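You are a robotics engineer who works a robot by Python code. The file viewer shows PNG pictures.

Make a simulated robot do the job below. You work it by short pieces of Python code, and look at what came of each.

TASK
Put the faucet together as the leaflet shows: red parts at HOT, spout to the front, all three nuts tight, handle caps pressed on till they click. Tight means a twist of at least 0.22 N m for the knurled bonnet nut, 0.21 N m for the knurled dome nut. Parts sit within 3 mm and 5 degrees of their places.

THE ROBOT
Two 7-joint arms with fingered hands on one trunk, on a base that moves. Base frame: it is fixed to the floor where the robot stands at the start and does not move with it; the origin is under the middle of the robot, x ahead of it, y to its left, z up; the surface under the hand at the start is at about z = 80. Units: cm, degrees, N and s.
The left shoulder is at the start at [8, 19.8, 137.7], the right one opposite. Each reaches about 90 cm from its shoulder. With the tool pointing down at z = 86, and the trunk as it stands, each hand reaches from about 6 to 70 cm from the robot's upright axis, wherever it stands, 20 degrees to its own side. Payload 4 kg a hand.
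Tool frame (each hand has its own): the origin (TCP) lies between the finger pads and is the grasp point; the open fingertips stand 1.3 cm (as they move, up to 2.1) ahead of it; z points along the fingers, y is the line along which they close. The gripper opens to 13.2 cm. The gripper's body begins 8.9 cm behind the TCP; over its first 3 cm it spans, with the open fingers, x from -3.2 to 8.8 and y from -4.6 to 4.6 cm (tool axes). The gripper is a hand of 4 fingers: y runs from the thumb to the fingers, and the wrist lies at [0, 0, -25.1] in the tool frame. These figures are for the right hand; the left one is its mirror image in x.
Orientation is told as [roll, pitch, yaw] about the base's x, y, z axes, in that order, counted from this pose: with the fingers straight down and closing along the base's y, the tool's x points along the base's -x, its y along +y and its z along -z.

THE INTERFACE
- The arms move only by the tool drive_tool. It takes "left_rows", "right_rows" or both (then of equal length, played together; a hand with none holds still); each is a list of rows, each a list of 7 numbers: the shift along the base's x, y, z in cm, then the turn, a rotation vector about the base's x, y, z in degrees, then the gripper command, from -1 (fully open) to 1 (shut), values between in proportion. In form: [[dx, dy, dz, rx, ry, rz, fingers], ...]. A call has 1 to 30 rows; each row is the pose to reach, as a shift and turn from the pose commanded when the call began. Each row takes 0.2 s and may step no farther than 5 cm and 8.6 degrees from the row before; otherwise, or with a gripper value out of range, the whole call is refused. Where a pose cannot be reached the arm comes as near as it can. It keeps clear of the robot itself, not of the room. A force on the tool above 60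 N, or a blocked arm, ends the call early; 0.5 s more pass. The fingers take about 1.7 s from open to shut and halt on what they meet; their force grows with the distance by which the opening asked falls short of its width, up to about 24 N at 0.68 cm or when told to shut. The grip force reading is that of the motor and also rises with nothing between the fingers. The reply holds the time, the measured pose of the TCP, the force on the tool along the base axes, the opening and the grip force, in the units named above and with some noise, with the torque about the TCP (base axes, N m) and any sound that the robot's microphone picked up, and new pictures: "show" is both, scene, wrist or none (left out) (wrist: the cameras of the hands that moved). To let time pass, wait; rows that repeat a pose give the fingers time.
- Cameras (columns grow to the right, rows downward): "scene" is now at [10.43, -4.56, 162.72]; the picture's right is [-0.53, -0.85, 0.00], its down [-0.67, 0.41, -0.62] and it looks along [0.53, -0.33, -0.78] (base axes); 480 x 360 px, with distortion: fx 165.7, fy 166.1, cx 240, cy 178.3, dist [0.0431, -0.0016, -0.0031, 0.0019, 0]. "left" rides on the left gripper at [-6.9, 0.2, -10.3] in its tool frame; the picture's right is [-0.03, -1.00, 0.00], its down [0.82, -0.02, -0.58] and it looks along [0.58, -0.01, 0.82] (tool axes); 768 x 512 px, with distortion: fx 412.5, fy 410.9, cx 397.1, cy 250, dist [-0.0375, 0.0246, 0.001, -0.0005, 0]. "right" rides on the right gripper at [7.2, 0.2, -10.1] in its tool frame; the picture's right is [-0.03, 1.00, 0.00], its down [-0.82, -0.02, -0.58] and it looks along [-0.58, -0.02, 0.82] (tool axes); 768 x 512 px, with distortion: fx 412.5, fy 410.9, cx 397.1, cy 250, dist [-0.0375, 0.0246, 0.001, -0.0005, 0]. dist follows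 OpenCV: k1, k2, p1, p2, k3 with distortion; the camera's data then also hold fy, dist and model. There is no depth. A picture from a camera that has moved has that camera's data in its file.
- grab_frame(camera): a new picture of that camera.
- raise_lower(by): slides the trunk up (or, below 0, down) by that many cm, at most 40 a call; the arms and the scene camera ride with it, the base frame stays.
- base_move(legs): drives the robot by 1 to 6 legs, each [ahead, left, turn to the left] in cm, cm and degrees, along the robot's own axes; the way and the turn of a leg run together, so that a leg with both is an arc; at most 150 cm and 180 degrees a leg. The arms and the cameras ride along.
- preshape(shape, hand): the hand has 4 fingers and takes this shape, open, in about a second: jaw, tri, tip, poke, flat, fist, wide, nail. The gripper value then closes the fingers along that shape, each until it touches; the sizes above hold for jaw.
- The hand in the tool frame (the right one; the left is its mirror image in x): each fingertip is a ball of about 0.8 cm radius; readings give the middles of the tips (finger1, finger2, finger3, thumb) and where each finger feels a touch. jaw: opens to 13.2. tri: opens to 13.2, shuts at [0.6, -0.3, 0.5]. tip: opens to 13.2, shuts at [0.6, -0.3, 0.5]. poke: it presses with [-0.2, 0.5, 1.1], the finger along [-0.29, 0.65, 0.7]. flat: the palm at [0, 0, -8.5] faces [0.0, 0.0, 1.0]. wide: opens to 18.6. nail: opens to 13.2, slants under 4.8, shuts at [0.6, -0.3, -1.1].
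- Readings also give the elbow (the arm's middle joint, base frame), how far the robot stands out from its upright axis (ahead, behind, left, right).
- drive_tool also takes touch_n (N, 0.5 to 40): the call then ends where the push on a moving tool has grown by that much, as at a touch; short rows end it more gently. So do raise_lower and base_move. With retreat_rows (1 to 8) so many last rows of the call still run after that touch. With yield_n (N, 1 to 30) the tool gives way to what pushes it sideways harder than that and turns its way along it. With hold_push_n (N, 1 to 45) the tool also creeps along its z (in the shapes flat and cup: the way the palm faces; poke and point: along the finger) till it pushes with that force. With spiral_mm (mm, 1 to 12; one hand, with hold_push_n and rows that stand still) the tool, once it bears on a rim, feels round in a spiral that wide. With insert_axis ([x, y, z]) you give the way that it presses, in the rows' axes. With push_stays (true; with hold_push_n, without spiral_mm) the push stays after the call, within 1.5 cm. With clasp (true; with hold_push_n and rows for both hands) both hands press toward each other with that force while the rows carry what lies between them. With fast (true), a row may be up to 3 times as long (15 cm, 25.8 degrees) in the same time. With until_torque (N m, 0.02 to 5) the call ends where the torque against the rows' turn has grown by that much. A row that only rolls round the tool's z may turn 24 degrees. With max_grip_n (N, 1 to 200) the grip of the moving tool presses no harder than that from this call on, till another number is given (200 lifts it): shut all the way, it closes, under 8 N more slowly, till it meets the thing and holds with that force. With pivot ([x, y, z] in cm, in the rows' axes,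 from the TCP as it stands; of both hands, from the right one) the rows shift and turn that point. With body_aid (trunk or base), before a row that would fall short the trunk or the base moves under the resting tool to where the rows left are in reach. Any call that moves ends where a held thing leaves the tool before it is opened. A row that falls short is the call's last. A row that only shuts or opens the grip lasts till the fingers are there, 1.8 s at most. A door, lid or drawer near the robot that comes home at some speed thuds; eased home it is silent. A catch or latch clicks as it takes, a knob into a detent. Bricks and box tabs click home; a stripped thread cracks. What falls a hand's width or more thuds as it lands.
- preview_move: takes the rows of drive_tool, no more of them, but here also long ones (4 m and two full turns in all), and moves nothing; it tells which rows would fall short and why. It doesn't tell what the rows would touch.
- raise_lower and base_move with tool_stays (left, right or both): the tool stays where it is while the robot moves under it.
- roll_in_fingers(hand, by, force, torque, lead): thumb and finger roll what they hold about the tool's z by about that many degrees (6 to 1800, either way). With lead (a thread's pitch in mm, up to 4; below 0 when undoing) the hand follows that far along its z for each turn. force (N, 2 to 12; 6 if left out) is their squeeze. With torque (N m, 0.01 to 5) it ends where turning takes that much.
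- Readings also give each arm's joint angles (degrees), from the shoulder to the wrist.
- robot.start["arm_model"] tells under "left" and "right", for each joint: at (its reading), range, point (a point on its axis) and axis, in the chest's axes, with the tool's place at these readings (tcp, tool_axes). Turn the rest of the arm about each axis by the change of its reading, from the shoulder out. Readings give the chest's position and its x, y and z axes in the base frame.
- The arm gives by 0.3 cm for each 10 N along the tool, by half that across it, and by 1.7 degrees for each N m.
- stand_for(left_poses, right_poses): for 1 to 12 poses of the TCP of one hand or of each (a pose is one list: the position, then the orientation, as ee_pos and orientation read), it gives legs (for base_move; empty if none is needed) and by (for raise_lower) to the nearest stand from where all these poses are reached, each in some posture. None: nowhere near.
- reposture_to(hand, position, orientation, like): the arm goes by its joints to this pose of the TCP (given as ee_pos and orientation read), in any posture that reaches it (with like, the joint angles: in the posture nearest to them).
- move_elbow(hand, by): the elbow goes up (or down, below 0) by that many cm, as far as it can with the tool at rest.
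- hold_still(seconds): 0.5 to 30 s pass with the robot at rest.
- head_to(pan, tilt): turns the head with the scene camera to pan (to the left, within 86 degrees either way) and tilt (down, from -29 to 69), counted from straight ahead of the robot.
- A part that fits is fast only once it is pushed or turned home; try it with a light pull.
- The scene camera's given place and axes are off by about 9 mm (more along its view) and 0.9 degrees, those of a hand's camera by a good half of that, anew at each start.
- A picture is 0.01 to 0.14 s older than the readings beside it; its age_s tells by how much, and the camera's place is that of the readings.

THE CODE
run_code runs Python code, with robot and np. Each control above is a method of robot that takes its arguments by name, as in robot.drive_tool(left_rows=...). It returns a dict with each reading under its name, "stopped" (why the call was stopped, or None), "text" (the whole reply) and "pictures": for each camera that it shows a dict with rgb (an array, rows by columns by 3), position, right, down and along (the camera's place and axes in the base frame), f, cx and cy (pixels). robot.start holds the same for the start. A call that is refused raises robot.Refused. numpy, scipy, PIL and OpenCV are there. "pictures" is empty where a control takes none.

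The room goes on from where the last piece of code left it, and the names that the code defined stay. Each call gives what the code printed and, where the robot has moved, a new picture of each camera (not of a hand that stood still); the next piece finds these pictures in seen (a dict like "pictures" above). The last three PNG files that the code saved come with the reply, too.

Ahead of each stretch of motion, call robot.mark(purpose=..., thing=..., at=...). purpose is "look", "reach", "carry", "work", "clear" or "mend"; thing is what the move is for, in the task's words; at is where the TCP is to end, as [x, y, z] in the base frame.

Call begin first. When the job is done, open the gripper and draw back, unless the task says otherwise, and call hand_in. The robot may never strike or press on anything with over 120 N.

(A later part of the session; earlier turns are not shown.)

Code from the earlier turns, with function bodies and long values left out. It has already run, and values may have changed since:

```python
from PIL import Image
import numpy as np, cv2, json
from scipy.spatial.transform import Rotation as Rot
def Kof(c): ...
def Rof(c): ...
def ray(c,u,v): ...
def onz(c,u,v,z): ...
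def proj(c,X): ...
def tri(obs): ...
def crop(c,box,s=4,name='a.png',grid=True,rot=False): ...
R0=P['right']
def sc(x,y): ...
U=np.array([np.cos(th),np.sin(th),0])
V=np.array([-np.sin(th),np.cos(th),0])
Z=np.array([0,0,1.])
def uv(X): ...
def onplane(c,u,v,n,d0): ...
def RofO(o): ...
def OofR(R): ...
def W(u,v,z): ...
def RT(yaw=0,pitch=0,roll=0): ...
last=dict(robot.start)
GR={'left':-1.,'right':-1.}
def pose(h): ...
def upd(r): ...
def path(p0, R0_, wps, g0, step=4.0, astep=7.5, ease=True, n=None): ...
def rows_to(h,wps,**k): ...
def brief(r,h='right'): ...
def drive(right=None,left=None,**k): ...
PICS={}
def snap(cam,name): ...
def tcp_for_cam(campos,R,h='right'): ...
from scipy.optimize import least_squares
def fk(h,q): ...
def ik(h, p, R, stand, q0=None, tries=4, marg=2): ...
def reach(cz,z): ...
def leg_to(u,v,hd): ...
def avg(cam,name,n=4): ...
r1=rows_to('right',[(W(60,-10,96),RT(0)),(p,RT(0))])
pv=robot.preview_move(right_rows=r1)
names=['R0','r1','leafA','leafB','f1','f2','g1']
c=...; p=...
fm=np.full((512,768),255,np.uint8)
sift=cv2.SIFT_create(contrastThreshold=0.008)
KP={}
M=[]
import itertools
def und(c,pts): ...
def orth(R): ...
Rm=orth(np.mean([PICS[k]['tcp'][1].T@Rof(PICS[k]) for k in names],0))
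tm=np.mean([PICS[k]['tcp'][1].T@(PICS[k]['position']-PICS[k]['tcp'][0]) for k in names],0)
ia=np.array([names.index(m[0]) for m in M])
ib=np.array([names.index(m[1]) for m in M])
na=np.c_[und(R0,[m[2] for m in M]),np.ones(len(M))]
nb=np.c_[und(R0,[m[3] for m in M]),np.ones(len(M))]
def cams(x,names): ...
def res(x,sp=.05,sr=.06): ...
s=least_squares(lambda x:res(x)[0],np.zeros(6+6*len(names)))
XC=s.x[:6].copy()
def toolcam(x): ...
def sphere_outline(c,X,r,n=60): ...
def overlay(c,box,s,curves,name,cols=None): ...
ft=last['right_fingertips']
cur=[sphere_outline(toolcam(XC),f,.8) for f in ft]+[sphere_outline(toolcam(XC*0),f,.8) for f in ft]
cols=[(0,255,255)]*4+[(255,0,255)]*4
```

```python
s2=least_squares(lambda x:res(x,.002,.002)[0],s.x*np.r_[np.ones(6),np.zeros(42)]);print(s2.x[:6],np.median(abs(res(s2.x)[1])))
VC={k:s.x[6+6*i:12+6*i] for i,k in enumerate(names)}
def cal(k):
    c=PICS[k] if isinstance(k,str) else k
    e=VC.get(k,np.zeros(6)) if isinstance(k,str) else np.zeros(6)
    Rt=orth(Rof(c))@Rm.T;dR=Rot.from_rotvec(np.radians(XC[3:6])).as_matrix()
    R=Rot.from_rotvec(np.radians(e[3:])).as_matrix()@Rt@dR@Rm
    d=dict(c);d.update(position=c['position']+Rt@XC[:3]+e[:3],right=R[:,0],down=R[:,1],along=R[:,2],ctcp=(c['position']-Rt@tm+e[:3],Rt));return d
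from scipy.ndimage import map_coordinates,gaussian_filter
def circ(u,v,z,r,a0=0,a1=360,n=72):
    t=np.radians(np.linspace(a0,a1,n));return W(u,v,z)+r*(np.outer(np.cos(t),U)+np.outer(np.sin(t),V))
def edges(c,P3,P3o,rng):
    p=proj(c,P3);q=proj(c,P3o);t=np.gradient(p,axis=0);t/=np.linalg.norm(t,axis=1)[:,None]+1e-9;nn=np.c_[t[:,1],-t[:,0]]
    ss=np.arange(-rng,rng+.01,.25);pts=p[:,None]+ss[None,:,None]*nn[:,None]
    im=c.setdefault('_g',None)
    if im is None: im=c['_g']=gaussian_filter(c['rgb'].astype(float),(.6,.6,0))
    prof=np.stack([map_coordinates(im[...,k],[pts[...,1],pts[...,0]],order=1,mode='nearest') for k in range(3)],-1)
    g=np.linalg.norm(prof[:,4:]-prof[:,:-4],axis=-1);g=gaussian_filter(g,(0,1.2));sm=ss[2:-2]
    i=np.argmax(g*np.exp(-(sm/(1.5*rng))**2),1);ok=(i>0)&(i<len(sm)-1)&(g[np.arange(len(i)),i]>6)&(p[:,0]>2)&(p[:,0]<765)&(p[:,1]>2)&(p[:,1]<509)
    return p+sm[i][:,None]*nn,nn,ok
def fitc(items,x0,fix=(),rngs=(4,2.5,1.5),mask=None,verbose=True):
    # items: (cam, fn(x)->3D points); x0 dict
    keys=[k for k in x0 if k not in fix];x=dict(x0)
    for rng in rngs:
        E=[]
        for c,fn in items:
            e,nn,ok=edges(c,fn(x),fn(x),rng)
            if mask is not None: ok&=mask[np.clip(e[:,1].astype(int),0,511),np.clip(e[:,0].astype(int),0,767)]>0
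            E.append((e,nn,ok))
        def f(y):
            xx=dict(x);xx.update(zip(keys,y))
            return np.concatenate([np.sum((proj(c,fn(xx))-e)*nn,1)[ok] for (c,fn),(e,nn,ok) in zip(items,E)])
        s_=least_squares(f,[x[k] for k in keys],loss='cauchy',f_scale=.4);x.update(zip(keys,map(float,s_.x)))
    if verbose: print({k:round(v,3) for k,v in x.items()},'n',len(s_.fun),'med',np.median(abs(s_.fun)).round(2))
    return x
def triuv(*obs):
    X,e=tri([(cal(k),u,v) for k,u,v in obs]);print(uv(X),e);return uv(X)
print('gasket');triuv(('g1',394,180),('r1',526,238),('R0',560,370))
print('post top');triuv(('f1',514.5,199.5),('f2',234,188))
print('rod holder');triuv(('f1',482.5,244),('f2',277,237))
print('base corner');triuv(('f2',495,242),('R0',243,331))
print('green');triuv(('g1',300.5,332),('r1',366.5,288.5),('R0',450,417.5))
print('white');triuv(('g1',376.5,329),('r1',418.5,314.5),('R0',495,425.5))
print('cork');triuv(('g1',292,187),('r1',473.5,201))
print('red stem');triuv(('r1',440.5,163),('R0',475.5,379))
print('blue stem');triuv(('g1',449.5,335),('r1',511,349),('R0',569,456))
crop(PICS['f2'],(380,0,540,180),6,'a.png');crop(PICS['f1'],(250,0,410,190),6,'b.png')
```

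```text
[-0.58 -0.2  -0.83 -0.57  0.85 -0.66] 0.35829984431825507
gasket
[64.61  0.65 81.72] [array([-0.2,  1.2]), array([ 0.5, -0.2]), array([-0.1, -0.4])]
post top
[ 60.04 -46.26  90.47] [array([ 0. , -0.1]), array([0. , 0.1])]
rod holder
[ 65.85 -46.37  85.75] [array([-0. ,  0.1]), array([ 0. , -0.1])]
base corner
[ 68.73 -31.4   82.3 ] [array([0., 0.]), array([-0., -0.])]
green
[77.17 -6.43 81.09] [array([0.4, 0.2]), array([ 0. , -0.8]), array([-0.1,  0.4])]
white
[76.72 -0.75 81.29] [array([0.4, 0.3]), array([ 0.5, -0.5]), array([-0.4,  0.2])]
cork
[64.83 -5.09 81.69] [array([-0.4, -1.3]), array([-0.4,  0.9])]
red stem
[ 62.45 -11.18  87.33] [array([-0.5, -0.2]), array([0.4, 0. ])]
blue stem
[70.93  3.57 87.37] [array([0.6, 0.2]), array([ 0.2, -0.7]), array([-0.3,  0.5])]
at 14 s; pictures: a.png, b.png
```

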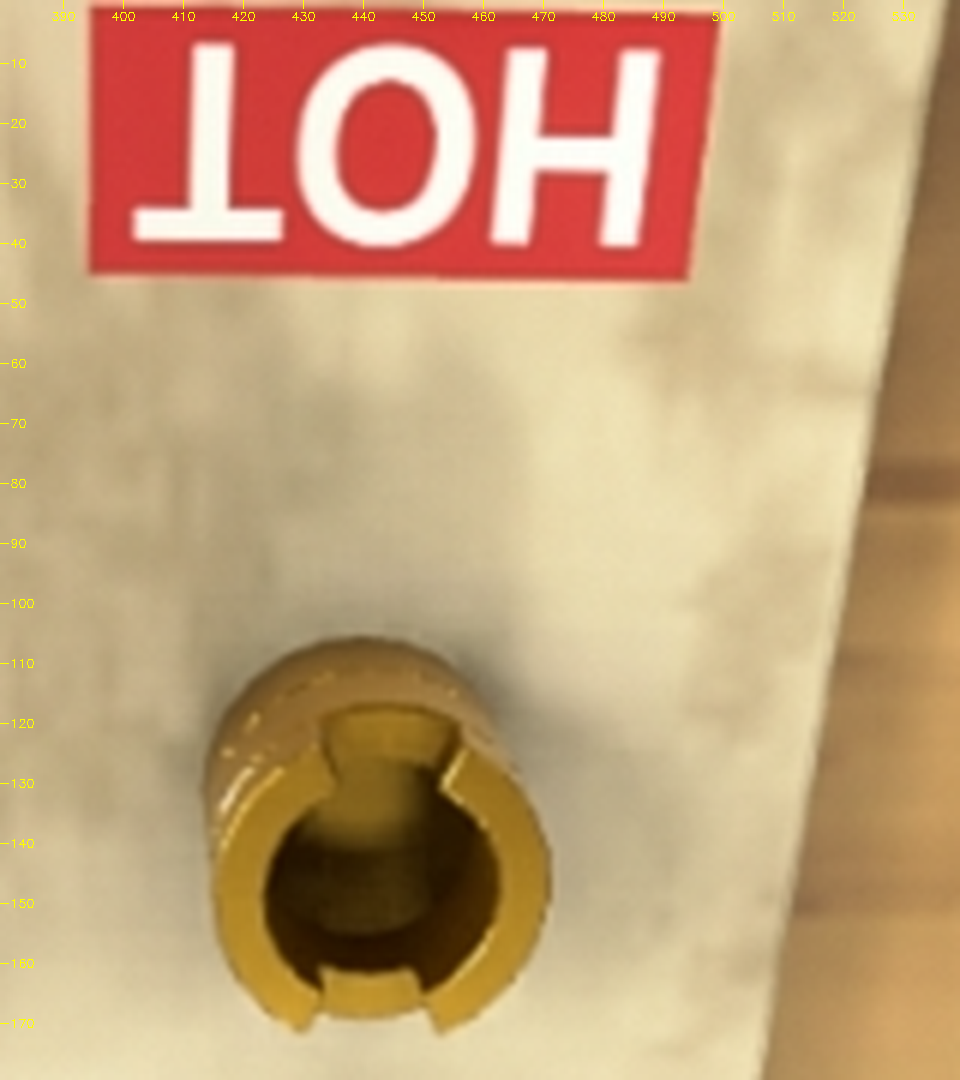

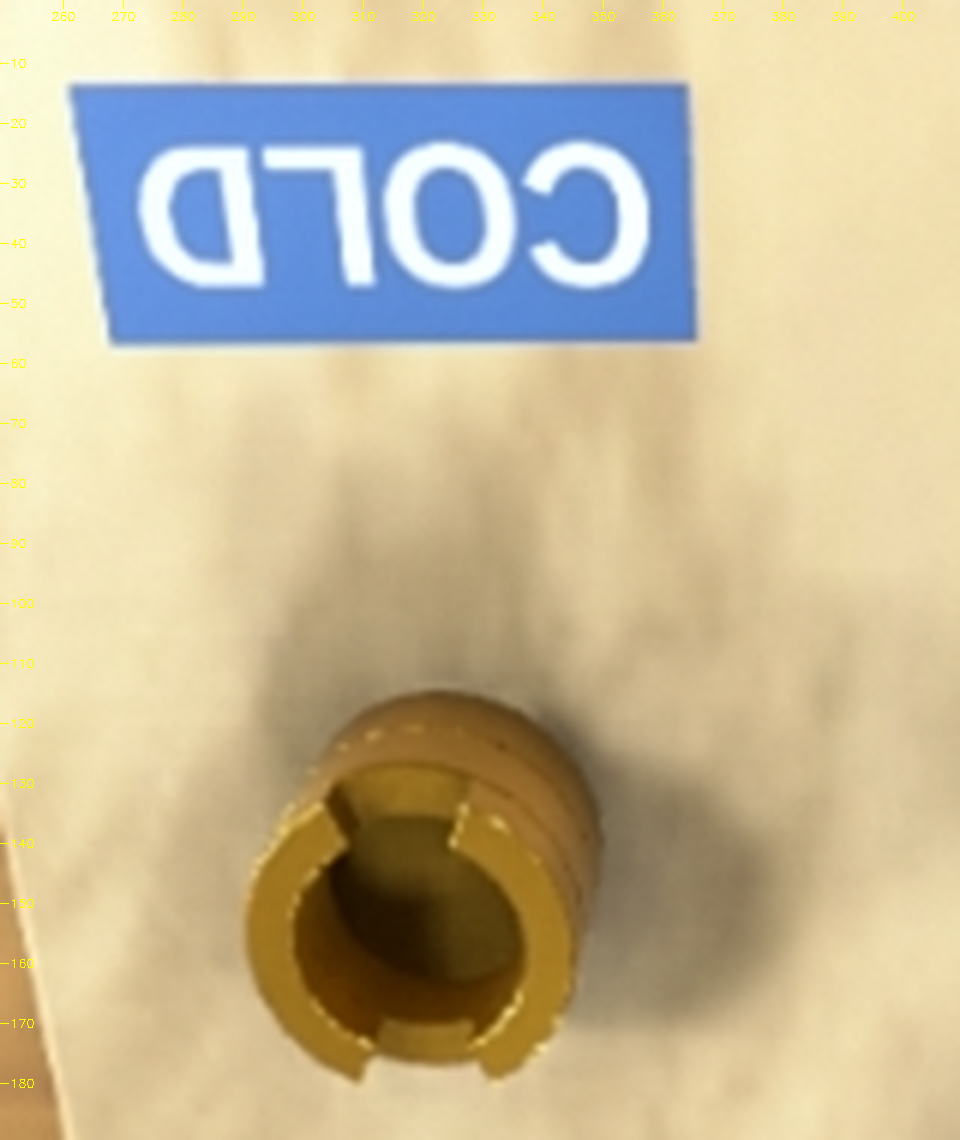

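```python
# heights from matched features
C_,Rs_=cams(s.x,names);Zs=[]
for a,b,pa,pb,_ in M:
    X,e=tri([(cal(a),*pa),(cal(b),*pb)])
    if np.abs(e).max()<.4: Zs.append((*uv(X),a,b))
A=np.array([z[:3] for z in Zs])
deck=A[(A[:,0]>51)&(A[:,0]<68)&(A[:,1]<-32)&(A[:,1]>-60)&(A[:,2]<83)];print('deck',len(deck),np.percentile(deck[:,2],[20,50,80]))
tab=A[(A[:,0]<77)&(A[:,2]<80.6)&(A[:,2]>79)];print('table',len(tab),np.percentile(tab[:,2],[20,50,80]))
f1,f2,g1,r1c,R0c=[cal(k) for k in ('f1','f2','g1','r1','R0')]
ZD=float(np.median(deck[:,2]))
for c,p in [(f2,(394.2,45.1)),(f2,(494.2,46.3)),(f1,(267.7,57.1)),(f1,(365.5,56.4)),(f1,(273,247)),(f2,(495,242))]: print(uv(onz(c,*p,ZD)))
x=fitc([(c,lambda x:circ(x['u'],x['v'],x['z'],x['r'],120,240)) for c in (f1,f2)],dict(u=60.04,v=-46.3,z=ZD,r=1.6),fix=('z',))
x=fitc([(c,lambda x:circ(x['u'],x['v'],x['z'],x['r'],-60,60)) for c in (f1,f2)],dict(u=60.04,v=-46.3,z=90.45,r=.45))
x=fitc([(c,lambda x:circ(x['u'],x['v'],x['z'],x['r'],-90,90)) for c in (f1,f2)],dict(u=65.85,v=-46.37,z=85.75,r=.85))
xh=fitc([(f2,lambda x:circ(x['u'],x['v'],ZD,x['r'],110,250)),(f2,lambda x:circ(x['u'],x['v'],x['z'],x['ri'],40,140)),(f2,lambda x:circ(x['u'],x['v'],x['z'],x['ri'],220,320)),(f2,lambda x:circ(x['u'],x['v'],x['z'],x['ro'],30,110))],dict(u=60.2,v=-36.2,z=85.2,r=1.6,ri=1.1,ro=1.55))
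xc=fitc([(f1,lambda x:circ(x['u'],x['v'],ZD,x['r'],110,230)),(f1,lambda x:circ(x['u'],x['v'],x['z'],x['ri'],40,140)),(f1,lambda x:circ(x['u'],x['v'],x['z'],x['ri'],220,320)),(f1,lambda x:circ(x['u'],x['v'],x['z'],x['ro'],250,330))],dict(u=59.9,v=-56.4,z=85.2,r=1.6,ri=1.1,ro=1.55))
overlay(f2,(380,80,500,190),8,[proj(f2,circ(xh['u'],xh['v'],z,r)) for z,r in ((ZD,xh['r']),(xh['z'],xh['ri']),(xh['z'],xh['ro']))],'a.png')
overlay(f1,(260,90,380,200),8,[proj(f1,circ(xc['u'],xc['v'],z,r)) for z,r in ((ZD,xc['r']),(xc['z'],xc['ri']),(xc['z'],xc['ro']))],'b.png')
def gitems(cs): return [it for c in cs for it in ((c,lambda x:circ(x['u'],x['v'],x['z'],x['ro'],-80,80)),(c,lambda x:circ(x['u'],x['v'],x['z']-x['t'],x['ro'],110,250)),(c,lambda x:circ(x['u'],x['v'],x['z'],x['ri'],120,240)),(c,lambda x:circ(x['u'],x['v'],x['z']-x['t'],x['ri'],-60,60)))]
xg=fitc(gitems([g1,r1c,R0c]),dict(u=64.6,v=.65,z=81.9,ro=2.9,ri=1.7,t=.2))
xg2=fitc(gitems([g1]),dict(xg,v=8.9),fix=('z','t'))
overlay(g1,(330,115,610,240),5,[proj(g1,circ(x['u'],x['v'],x['z'],x[k])) for x in (xg,xg2) for k in ('ro','ri')],'c.png')
```

```text
deck 49 [82.39 82.43 82.52]
table 26 [80.02 80.13 80.2 ]
[ 55.23 -38.77  82.43]
[ 55.32 -33.15  82.43]
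[ 54.89 -59.14  82.43]
[ 54.97 -53.55  82.43]
[ 68.1  -61.29  82.43]
[ 68.64 -31.44  82.43]
{'u': 59.988, 'v': -46.234, 'z': 82.425, 'r': 1.568} n 143 med 0.01
{'u': 59.983, 'v': -46.234, 'z': 90.481, 'r': 0.506} n 144 med 0.06
{'u': 65.849, 'v': -46.345, 'z': 85.767, 'r': 0.899} n 144 med 0.04
{'u': 60.228, 'v': -36.049, 'z': 85.286, 'r': 1.622, 'ri': 1.111, 'ro': 1.612} n 287 med 0.06
{'u': 59.841, 'v': -56.416, 'z': 85.378, 'r': 1.597, 'ri': 1.104, 'ro': 1.576} n 288 med 0.02
{'u': 64.642, 'v': 0.62, 'z': 82.009, 'ro': 2.884, 'ri': 1.605, 't': 0.143} n 726 med 0.21
{'u': 64.549, 'v': 8.62, 'z': 82.009, 'ro': 2.887, 'ri': 1.592, 't': 0.143} n 272 med 0.16
at 14 s; pictures: a.png, b.png, c.png
```

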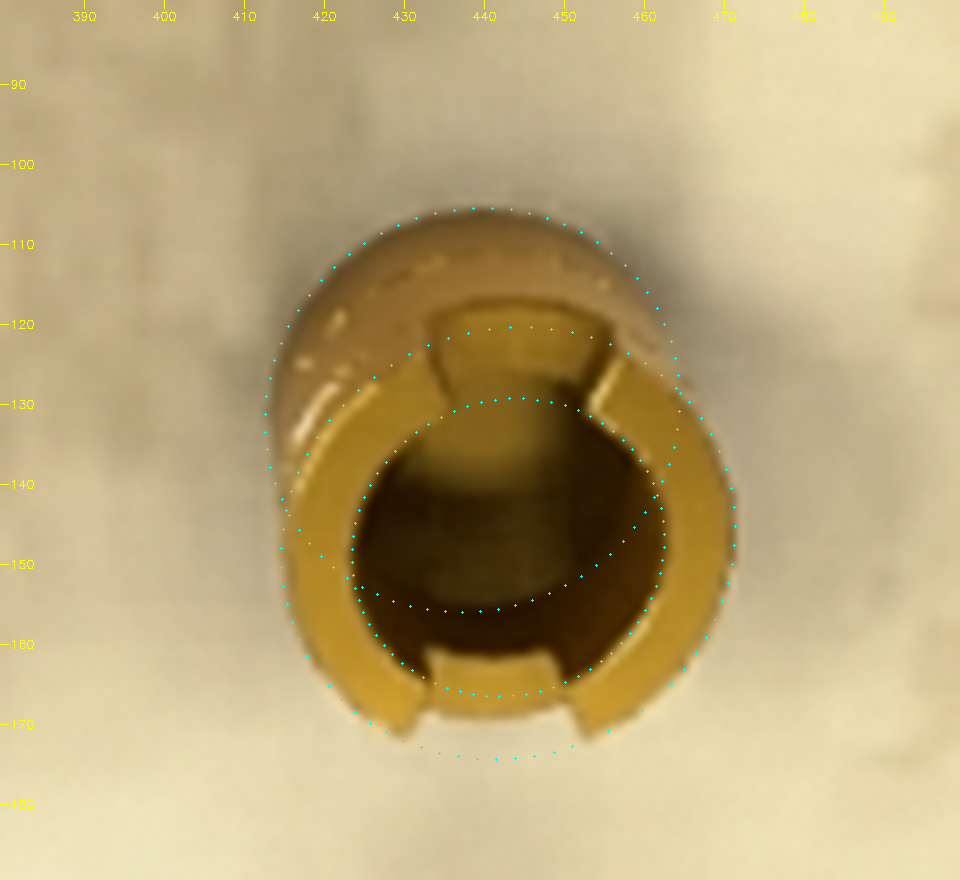

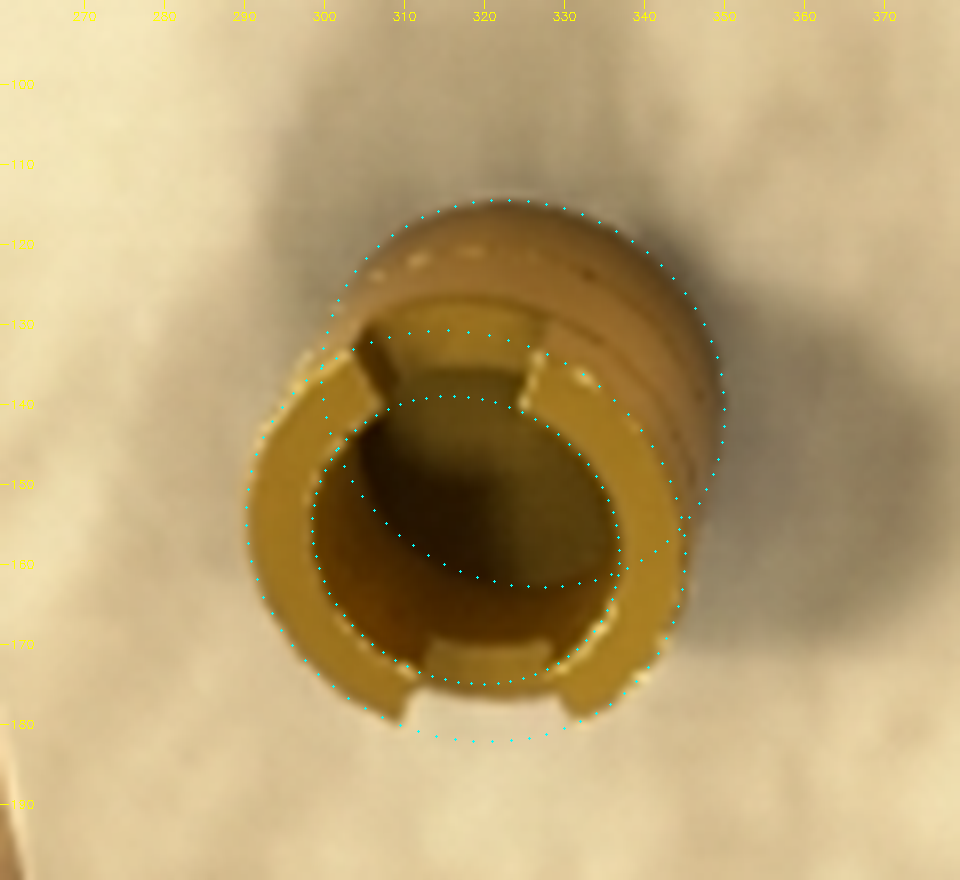

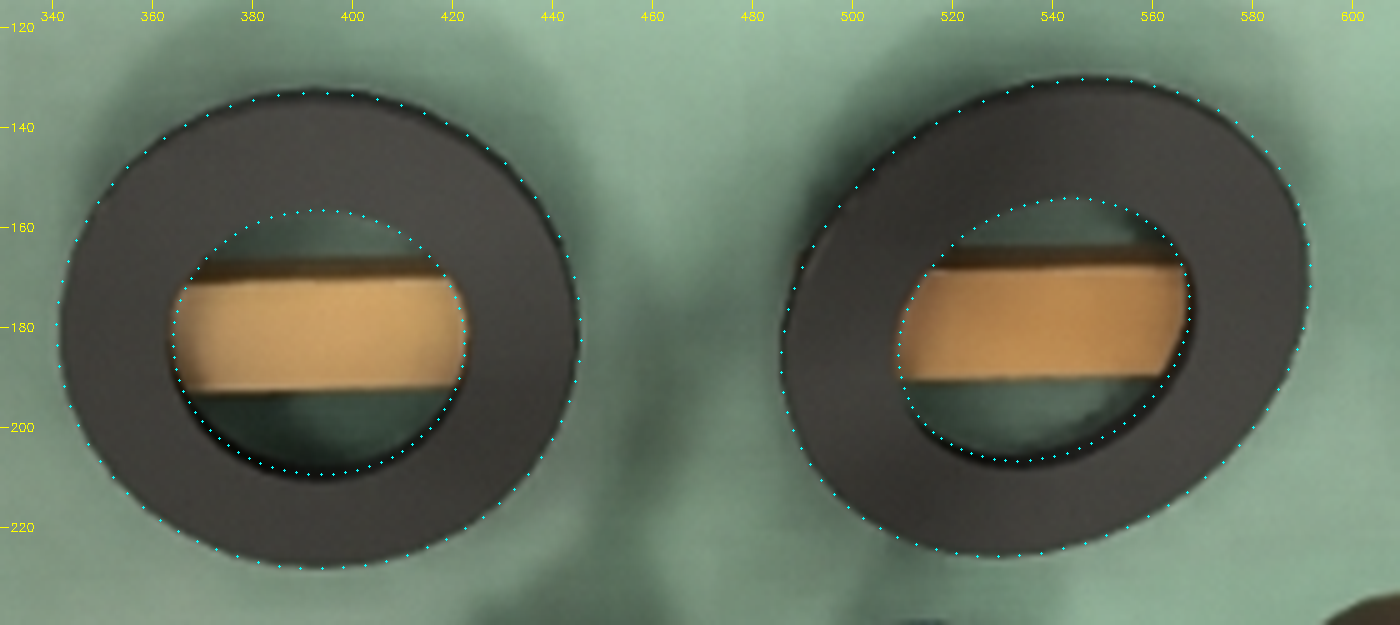

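```python
def gv(o): return float(np.clip(1-2*o/13.2,-1,1))
NS=[0]
def look(name=None):
    NS[0]+=1;name=name or f'v{NS[0]}'
    snap('right',name);c=cal(name);c['name']=name;return c
def mk(p,thing,at): robot.mark(purpose=p,thing=thing,at=[round(float(x),1) for x in at])
HOT=np.array([60.2,-36.07]);CEN=np.array([59.99,-46.23]);COLD=np.array([59.82,-56.40]);ROD=np.array([65.85,-46.345]);DY=-1.06
mk('reach','first gasket',W(64.64,.62,82.4))
drive(right=rows_to('right',[(W(64.0,.62,88.5),RT(0),gv(7.5)),(W(64.64,.62,85.5),RT(0),gv(6.4))],step=2))
c=look('g2');print(last['right_fingertips'],uv(c['ctcp'][0]))
x=fitc(gitems([c,g1,r1c]),xg,mask=None)
overlay(c,(200,100,620,420),3,[proj(c,circ(x['u'],x['v'],x['z'],x[k])) for k in ('ro','ri')],'a.png')
```

```text
t=15.5 right uvz=[64.68  0.7  85.48] o=[ 0.3 -0.2 -0.2] F=[-0.47 -0.17  0.4 ] T=[-0.02, -0.02, 0.04] open=6.59 gf=0.6 stop=None
[[1.82, 3.87, 0.55], [-1.82, 3.96, 0.5], [-1.8, -3.89, 0.51], [1.8, -4.27, 0.54]] [64.69  0.78 85.5 ]
{'u': 64.653, 'v': 0.624, 'z': 82.041, 'ro': 2.869, 'ri': 1.627, 't': 0.263} n 625 med 0.19
at 16 s; pictures: scene, right, a.png
```

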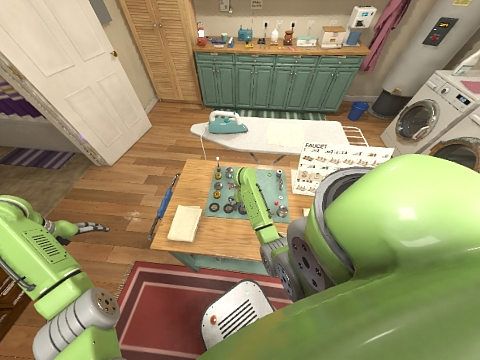

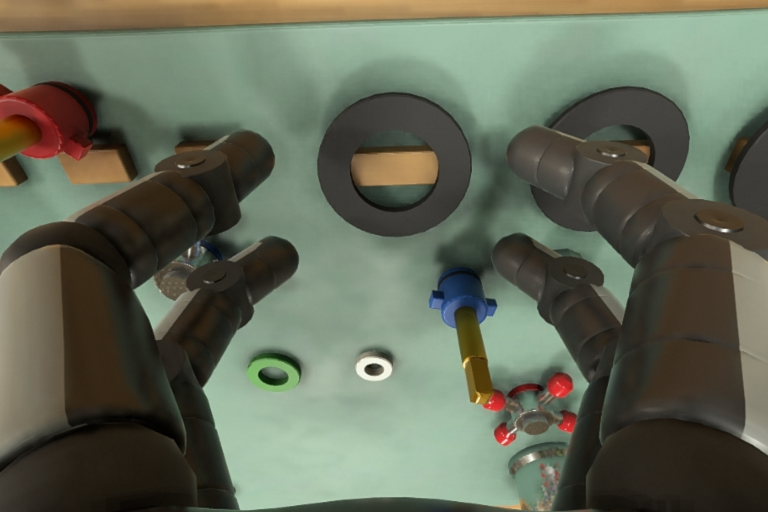

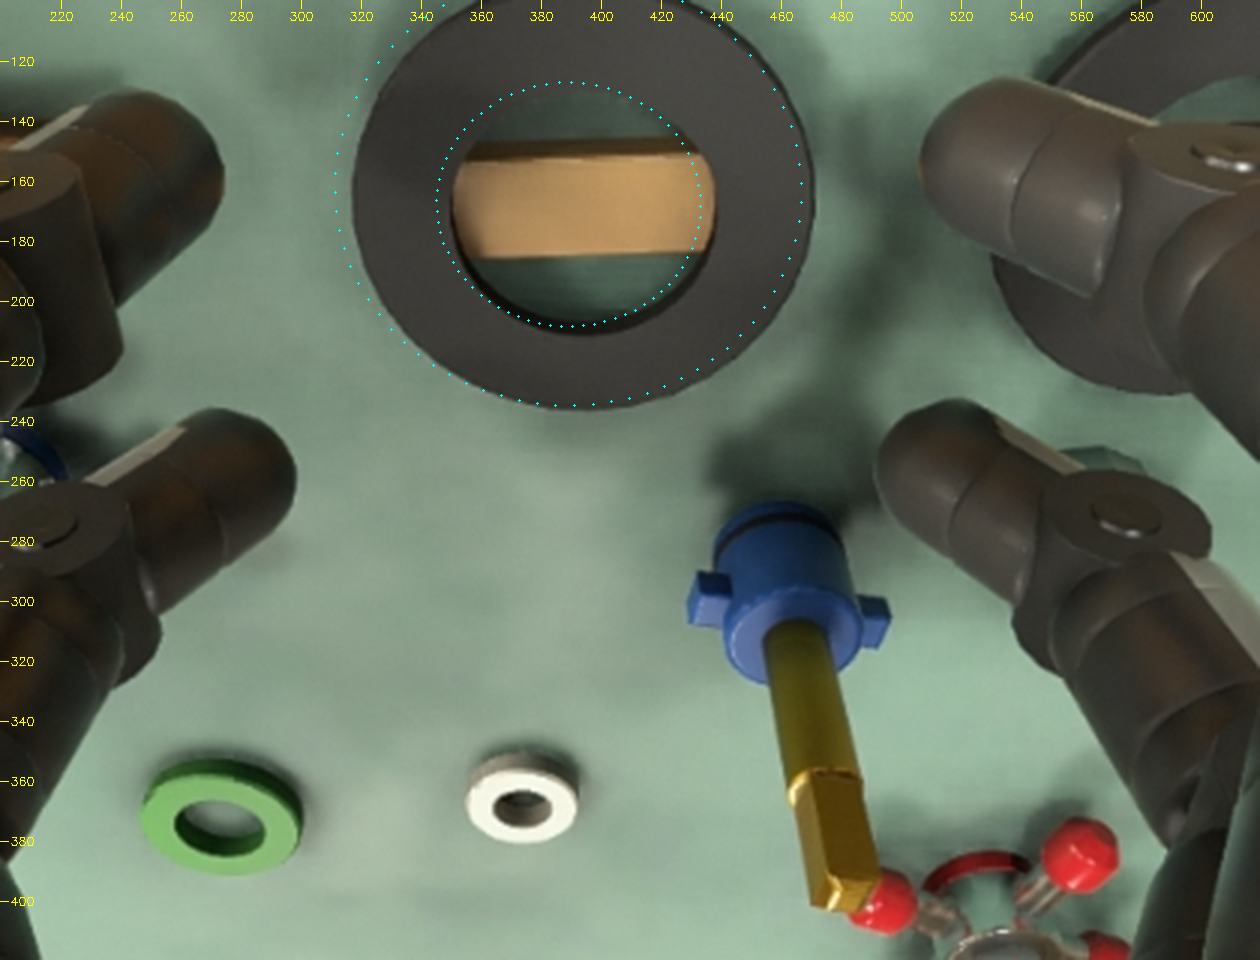

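```python
for i in range(3):
    c=look('g2b');print(c['age_s'],uv(c['ctcp'][0]),OofR(c['ctcp'][1]))
    x=fitc(gitems([c]),dict(x,v=.8),fix=('z','t'),rngs=(6,3,1.5))
c=cal('g2');print(c['age_s'],uv(c['ctcp'][0]),OofR(c['ctcp'][1]));x=fitc(gitems([c]),dict(x,v=.8),fix=('z','t'),rngs=(6,3,1.5))
c=cal(seen['right']);print(c['age_s'],uv(c['ctcp'][0]),OofR(c['ctcp'][1]));x=fitc(gitems([c]),dict(x,v=.8),fix=('z','t'),rngs=(6,3,1.5))
```

```text
0.04 [64.69  0.78 85.5 ] [  0.32  -0.17 -20.  ]
{'u': 64.75, 'v': 0.811, 'z': 82.041, 'ro': 2.862, 'ri': 1.621, 't': 0.263} n 239 med 0.01
0.04 [64.69  0.78 85.5 ] [  0.32  -0.17 -20.  ]
{'u': 64.75, 'v': 0.811, 'z': 82.041, 'ro': 2.862, 'ri': 1.62, 't': 0.263} n 240 med 0.02
0.04 [64.69  0.78 85.5 ] [  0.32  -0.17 -20.  ]
{'u': 64.751, 'v': 0.811, 'z': 82.041, 'ro': 2.862, 'ri': 1.62, 't': 0.263} n 238 med 0.02
0.04 [64.69  0.78 85.5 ] [  0.32  -0.17 -20.  ]
{'u': 64.75, 'v': 0.811, 'z': 82.041, 'ro': 2.862, 'ri': 1.621, 't': 0.263} n 241 med 0.03
0.04 [64.69  0.78 85.5 ] [  0.32  -0.17 -20.  ]
{'u': 64.75, 'v': 0.811, 'z': 82.041, 'ro': 2.862, 'ri': 1.621, 't': 0.263} n 238 med 0.02
at 16 s; pictures: none, as the robot has not moved
```

```python
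def ritems(cs): return [it for c in cs for it in ((c,lambda x:circ(x['u'],x['v'],x['z'],x['ro'],-75,75)),(c,lambda x:circ(x['u'],x['v'],x['z'],x['ri'],0,360)))]
g2=cal('g2')
xgr=fitc(ritems([g1,r1c,R0c]),dict(u=77.17,v=-6.43,z=81.25,ro=1.3,ri=.75));_=fitc(ritems([g2]),xgr,fix=('z',),rngs=(6,3,1.5))
xw=fitc(ritems([g1,r1c,R0c]),dict(u=76.72,v=-.75,z=81.3,ro=.95,ri=.48),rngs=(2.5,2,1.5));_=fitc(ritems([g2]),dict(xw,v=xw['v']+.15),fix=('z',),rngs=(4,2,1.5))
mm=np.full((512,768),255,np.uint8);cv2.fillPoly(mm,[np.array([(500,120),(560,120),(660,150),(768,200),(768,512),(480,512),(490,230),(600,230),(520,180)])],0)
_=fitc(gitems([g2]),dict(xg2,u=64.65,v=8.8),fix=('z','t'),rngs=(6,3,1.5),mask=mm)
print(last['text'])
```

```text
{'u': 77.207, 'v': -6.422, 'z': 81.385, 'ro': 0.835, 'ri': 0.835} n 432 med 0.23
{'u': 77.302, 'v': -6.252, 'z': 81.385, 'ro': 0.838, 'ri': 0.838} n 144 med 0.01
{'u': 76.742, 'v': -0.741, 'z': 81.408, 'ro': 1.018, 'ri': 0.525} n 432 med 0.2
{'u': 76.849, 'v': -0.556, 'z': 81.408, 'ro': 0.988, 'ri': 0.536} n 144 med 0.01
{'u': 64.668, 'v': 8.856, 'z': 82.009, 'ro': 2.898, 'ri': 1.625, 't': 0.143} n 131 med 0.24
t: 15.5
left_ee_pos: [51.07, 39.07, 101.76]
left_orientation: [0.3, 0.1, 55.0]
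left_wrist_force: [-0.7, -0.3, 0.2]
left_torque: [0.02, 0.01, 0.0]
left_opening: 13.2
left_finger_force: 0.0
left_shape: jaw
left_fingertips: [[-1.84, 7.43, 0.47], [1.75, 7.39, 0.51], [1.81, -7.44, 0.51], [-1.77, -7.35, 0.53]]
left_joint angles: [15.8, 8.0, 50.3, 59.3, 107.5, 161.9, -141.5]
left_elbow: [27.16, 22.99, 115.53]
right_ee_pos: [61.09, -21.25, 85.48]
right_orientation: [0.3, -0.2, -20.0]
right_wrist_force: [-0.5, 0.0, 0.4]
right_torque: [-0.02, -0.02, 0.04]
right_opening: 6.59
right_finger_force: 0.6
right_shape: jaw
right_fingertips: [[1.82, 3.87, 0.55], [-1.82, 3.96, 0.5], [-1.8, -3.89, 0.51], [1.8, -4.27, 0.54]]
right_joint angles: [12.7, -0.6, 11.2, 95.0, 131.2, 133.2, 66.5]
right_elbow: [30.24, -24.38, 105.42]
right joints allow a turn about the tool's z of: [100.0, -240.0]
trunk travel left (down, up): [-79.0, 5.0]
robot x, y, heading: [10.48, -8.82, 18.4]
stands out: [61.8, 27.5, 41.0, 35.0]
chest position: [10.62, -8.6, 138.54]
chest axes: [[0.95, 0.3121, -0.0022], [-0.3121, 0.95, -0.0001], [0.0021, 0.0008, 1.0]]
head pan, tilt: [-31.7, 51.5]
at 16 s; pictures: none, as the robot has not moved
```

```python
for i in range(4):
    r=upd(robot.hold_still(seconds=.5));c=look('t')
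    x_=fitc(gitems([c]),dict(x),fix=('z','t'),rngs=(6,3,1.5),verbose=False)
    print(r['t'],uv(pose('right')[0]),r['right_orientation'],'cam',uv(c['ctcp'][0]),OofR(c['ctcp'][1]),'gasket',round(x_['u'],3),round(x_['v'],3),round(x_['ro'],3),r['chest position'],r['robot x, y, heading'],r['right_joint angles'],c['age_s'])
```

```text
16.0 [64.66  0.72 85.49] [0.3, -0.2, -20.0] cam [64.67  0.8  85.5 ] [  0.35  -0.2  -19.99] gasket 64.726 0.816 2.858 [10.63, -8.59, 138.53] [10.48, -8.82, 18.4] [12.6, -0.6, 11.2, 95.1, 131.2, 133.1, 66.5] 0.016
16.5 [64.66  0.72 85.49] [0.3, -0.2, -20.0] cam [64.67  0.8  85.51] [  0.35  -0.2  -19.99] gasket 64.735 0.815 2.86 [10.62, -8.6, 138.53] [10.48, -8.82, 18.4] [12.6, -0.6, 11.2, 95.1, 131.2, 133.2, 66.5] 0.026
17.0 [64.66  0.72 85.49] [0.3, -0.2, -20.0] cam [64.67  0.8  85.51] [  0.35  -0.2  -19.99] gasket 64.733 0.815 2.86 [10.62, -8.6, 138.53] [10.48, -8.82, 18.4] [12.6, -0.6, 11.2, 95.1, 131.2, 133.2, 66.5] 0.035
17.6 [64.66  0.72 85.49] [0.3, -0.2, -20.0] cam [64.67  0.8  85.51] [  0.35  -0.2  -19.99] gasket 64.734 0.815 2.86 [10.62, -8.6, 138.53] [10.48, -8.82, 18.4] [12.6, -0.6, 11.2, 95.1, 131.2, 133.2, 66.5] 0.045
at 18 s; pictures: scene
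```

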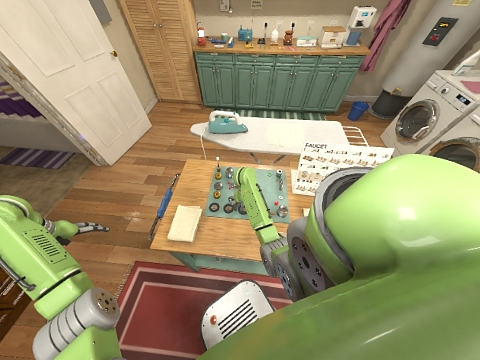

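```python
LOG=[]
CMD=[W(64.65,.60,85.45),RT(-.2,-.1,.25)]
def rel(d,g=None,rot=(0,0,0),n=None,step=1.0,ease=True):
    # rows for a shift d (table axes) and turn rot (table axes)
    g0=GR['right'];g=g0 if g is None else g
    R=Rot.from_rotvec(np.radians(W(*rot))).as_matrix()
    return path(np.zeros(3),np.eye(3),[(W(*d),R,g)],g0,step=step,n=n,ease=ease)
def grip(g,n=1): return [[0,0,0,0,0,0,float(g)]]*n
def D(rows,**k):
    r=drive(right=rows,**k);p,R=pose('right')
    if r['stopped'] or 'hold_push_n' in k or 'yield_n' in k or 'out of reach' in r['text']:
        CMD[0]=p;CMD[1]=R
    else:
        CMD[0]=CMD[0]+np.array(rows[-1][:3]);CMD[1]=Rot.from_rotvec(np.radians(rows[-1][3:6])).as_matrix()@CMD[1]
    LOG.append((r['t'],uv(CMD[0]),uv(p)))
    print('   read-cmd',uv(p-CMD[0]),OofR(R)-OofR(CMD[1]),'J',r['right_joint angles'])
    for ln in r['text'].split('\n'):
        if not ln.startswith(('t:','left_','right_','trunk','robot x','stands','chest','head','right joints')) or 'touch' in ln: print('   ',ln)
    return r
def to(wps,**k):
    wps=[(W(*w[0]),CMD[1] if w[1] is None else w[1],GR['right'] if len(w)<3 or w[2] is None else w[2]) for w in wps]
    return path(CMD[0],CMD[1],wps,GR['right'],**k)
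D(rel((.09,.015,-3.08),g=gv(6.0),rot=(-.25,.15,0),n=4),touch_n=4)
if not last['stopped']:
    D(grip(1),max_grip_n=8)
print(last['right_fingertips'])
c=look()
```

```text
t=19.8 right uvz=[64.72  0.78 82.43] o=[ 0.3 -0.2 -0.1] F=[ 0.03  0.22 -0.2 ] T=[0.0, 0.02, -0.03] open=6.11 gf=0.1 stop=None
   read-cmd [-0.02  0.16  0.06] [ 0.3  -0.25  0.1 ] J [12.7, 1.0, 7.5, 91.9, 136.7, 124.5, 72.0]
t=21.1 right uvz=[64.74  0.79 82.43] o=[ 0.3 -0.2 -0.1] F=[-1.14  0.23  0.  ] T=[-0.01, 0.01, 0.01] open=4.3 gf=7.6 stop=None
   read-cmd [0.   0.17 0.06] [ 0.3  -0.25  0.1 ] J [12.7, 1.0, 7.5, 91.8, 136.7, 124.5, 72.0]
    right_touch: [[1.49, 2.56, 0.5], [-1.45, 2.47, 0.49], [-1.48, -2.53, 0.49], [1.53, -2.48, 0.54]]
[[1.8, 2.88, 0.47], [-1.77, 2.9, 0.5], [-1.81, -2.92, 0.56], [1.92, -2.88, 0.5]]
at 21 s; pictures: scene, right
```

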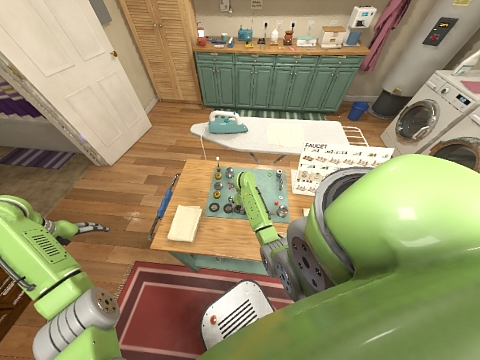

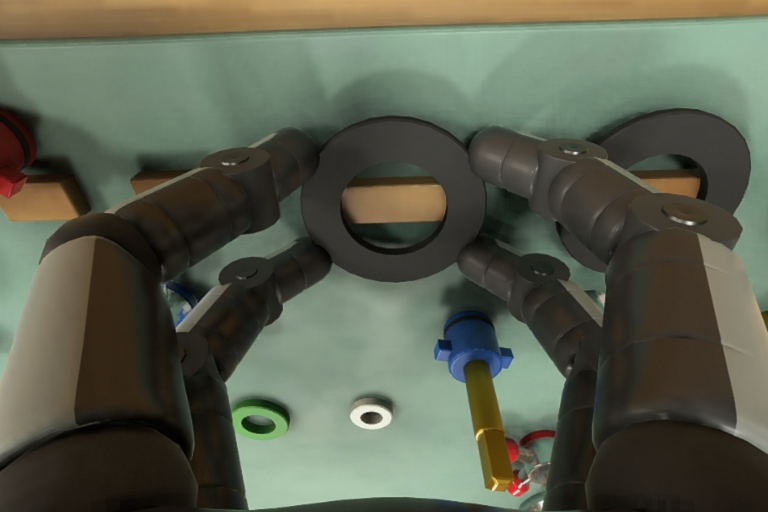

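```python
def circt(x,dz,r,a0,a1,n=72):
    t=np.radians(np.linspace(a0,a1,n));a=x.get('a',0);b=x.get('b',0)
    e1=(U+a*Z)/np.hypot(1,a);e2=(V+b*Z)/np.hypot(1,b);nn=np.cross(e1,e2)
    return W(x['u'],x['v'],x['z'])+dz*nn+r*(np.outer(np.cos(t),e1)+np.outer(np.sin(t),e2))
def gfit(c,x0=None,fix=('ro','t'),outer=True,inner=True):
    p=uv(c['ctcp'][0]);x0=x0 or dict(u=p[0],v=p[1],z=p[2]-.4,ro=2.89,ri=1.63,t=.263,a=0,b=0)
    it=[(c,lambda x:circt(x,0,x['ro'],-40,40)),(c,lambda x:circt(x,-x['t'],x['ro'],145,215)),(c,lambda x:circt(x,0,x['ro'],75,100,24)),(c,lambda x:circt(x,0,x['ro'],-100,-75,24))]
    if inner: it+=[(c,lambda x:circt(x,0,x['ri'],120,240)),(c,lambda x:circt(x,-x['t'],x['ri'],-50,50))]
    x=fitc(it,x0,fix=fix if inner else fix+('ri',),rngs=(7,3,1.5));print('  in hand',np.array([x['u'],x['v'],x['z']])-p);return x
x=gfit(c)
mk('carry','gasket to HOT',W(*HOT,83.7))
D(to([((64.74,.62,84.5),None),((64.2,-1,90.5),None),((60.6,-30,90.5),None),((*HOT,88.6),RT(0))],step=3))
c=look('h1');x=gfit(c)
overlay(c,(270,40,520,300),4,[proj(c,circt(x,0,x[k],0,360)) for k in ('ro','ri')]+[proj(c,circ(*HOT,85.33,r)) for r in (1.1,1.58)],'a.png')
```

```text
{'u': 64.699, 'v': 0.68, 'z': 81.911, 'ro': 2.89, 'ri': 1.632, 't': 0.263, 'a': 0.004, 'b': 0.005} n 297 med 0.22
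  in hand [-0.02 -0.02 -0.5 ]
t=25.1 right uvz=[ 60.27 -35.91  88.75] o=[0.  0.1 0. ] F=[-0.08  0.5  -0.4 ] T=[0.02, 0.0, 0.01] open=4.34 gf=7.7 stop=None
   read-cmd [0.07 0.16 0.15] [0.  0.1 0. ] J [73.4, -10.0, 27.9, 91.5, 125.4, 140.8, 0.2]
    right_touch: [[1.48, 2.39, 0.5], [-1.47, 2.38, 0.57], [-1.51, -2.49, 0.55], [1.48, -2.51, 0.55]]
{'u': 60.257, 'v': -35.91, 'z': 88.164, 'ro': 2.89, 'ri': 1.637, 't': 0.263, 'a': -0.001, 'b': -0.002} n 335 med 0.03
  in hand [-0.02 -0.04 -0.48]
at 25 s; pictures: scene, right, a.png
```

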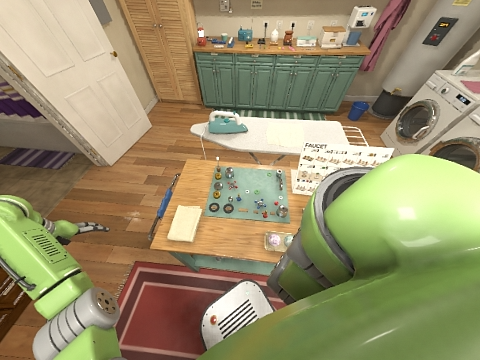

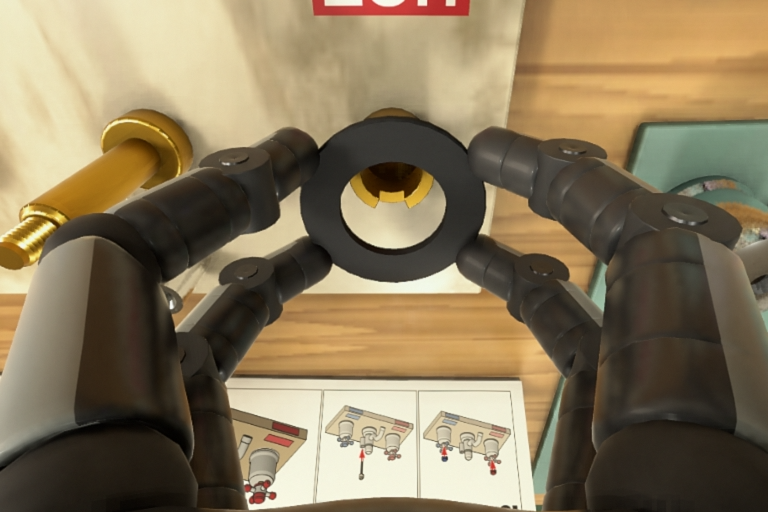

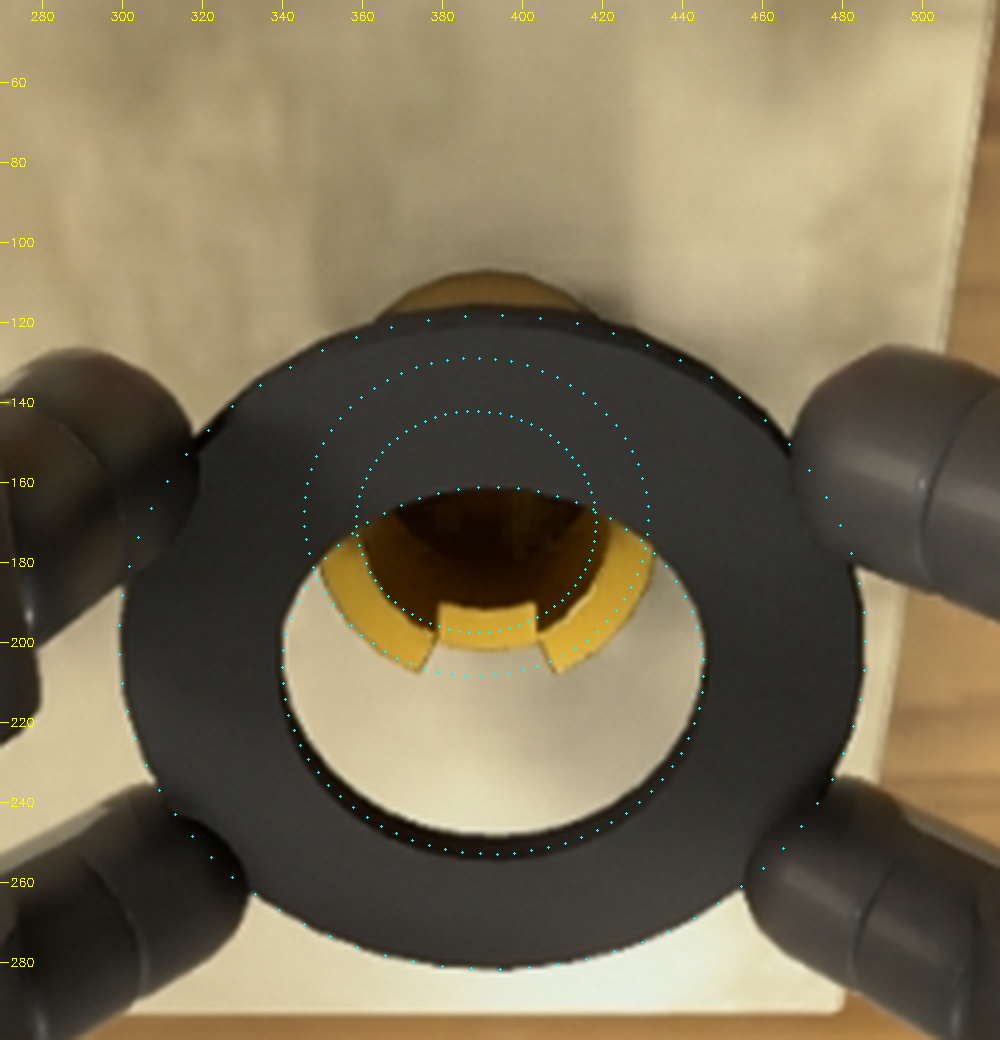

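```python
def vfit(c,x0,a=(22,70),base=None,fix=('z',),rngs=(5,2.5,1.5)):
    it=[(c,lambda x,k=k,s=s:circ(x['u'],x['v'],x['z'],x[k],s*a[0],s*a[1],30)) for k in ('ro','ri') for s in (1,-1)]
    if base: it.append((c,lambda x:circ(x['u'],x['v'],x['z']-x['h'],x['ro'],180-base,180+base,30)))
    return fitc(it,x0,fix=fix,rngs=rngs)
y=vfit(c,dict(u=60.25,v=-35.95,z=85.33,ro=1.58,ri=1.1,h=2.9),a=(27,68),base=30)
print('valve - gasket',y['u']-x['u'],y['v']-x['v'],y['z']-x['z'])
mk('carry','gasket to HOT',W(*HOT,83.7))
D(rel((y['u']-x['u'],y['v']-x['v'],-2.15),n=3))
c=look('h2');x=gfit(c)
y2=vfit(c,y,a=(27,100))
print('valve - gasket',y2['u']-x['u'],y2['v']-x['v'],y2['z']-x['z'])
overlay(c,(310,130,480,280),6,[proj(c,circt(x,0,x[k],0,360)) for k in ('ro','ri')]+[proj(c,circ(y2['u'],y2['v'],y2['z'],y2[r])) for r in ('ri','ro')],'a.png')
```

```text
{'u': 60.324, 'v': -36.004, 'z': 85.33, 'ro': 1.575, 'ri': 1.105, 'h': 3.123} n 150 med 0.03
valve - gasket 0.06706822775442589 -0.09378972635231264 -2.8339627413218267
t=26.2 right uvz=[ 60.32 -36.21  86.44] o=[-0.1  0.1  0. ] F=[-0.31 -0.32  0.1 ] T=[-0.01, 0.0, 0.01] open=4.33 gf=7.7 stop=None
   read-cmd [ 0.05 -0.04 -0.01] [-0.1  0.1  0. ] J [73.5, -8.4, 23.8, 90.6, 129.9, 134.5, 4.6]
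    right_touch: [[1.48, 2.5, 0.54], [-1.52, 2.34, 0.48], [-1.6, -2.56, 0.49], [1.45, -2.45, 0.54]]
{'u': 60.355, 'v': -36.213, 'z': 86.09, 'ro': 2.89, 'ri': 1.64, 't': 0.263, 'a': -0.0, 'b': -0.007} n 336 med 0.02
  in hand [-0.02 -0.03 -0.47]
{'u': 60.347, 'v': -36.116, 'z': 85.33, 'ro': 1.609, 'ri': 1.143, 'h': 3.123} n 117 med 0.23
valve - gasket -0.007493858275232412 0.09695597177991999 -0.7598141490607304
at 26 s; pictures: scene, right, a.png
```

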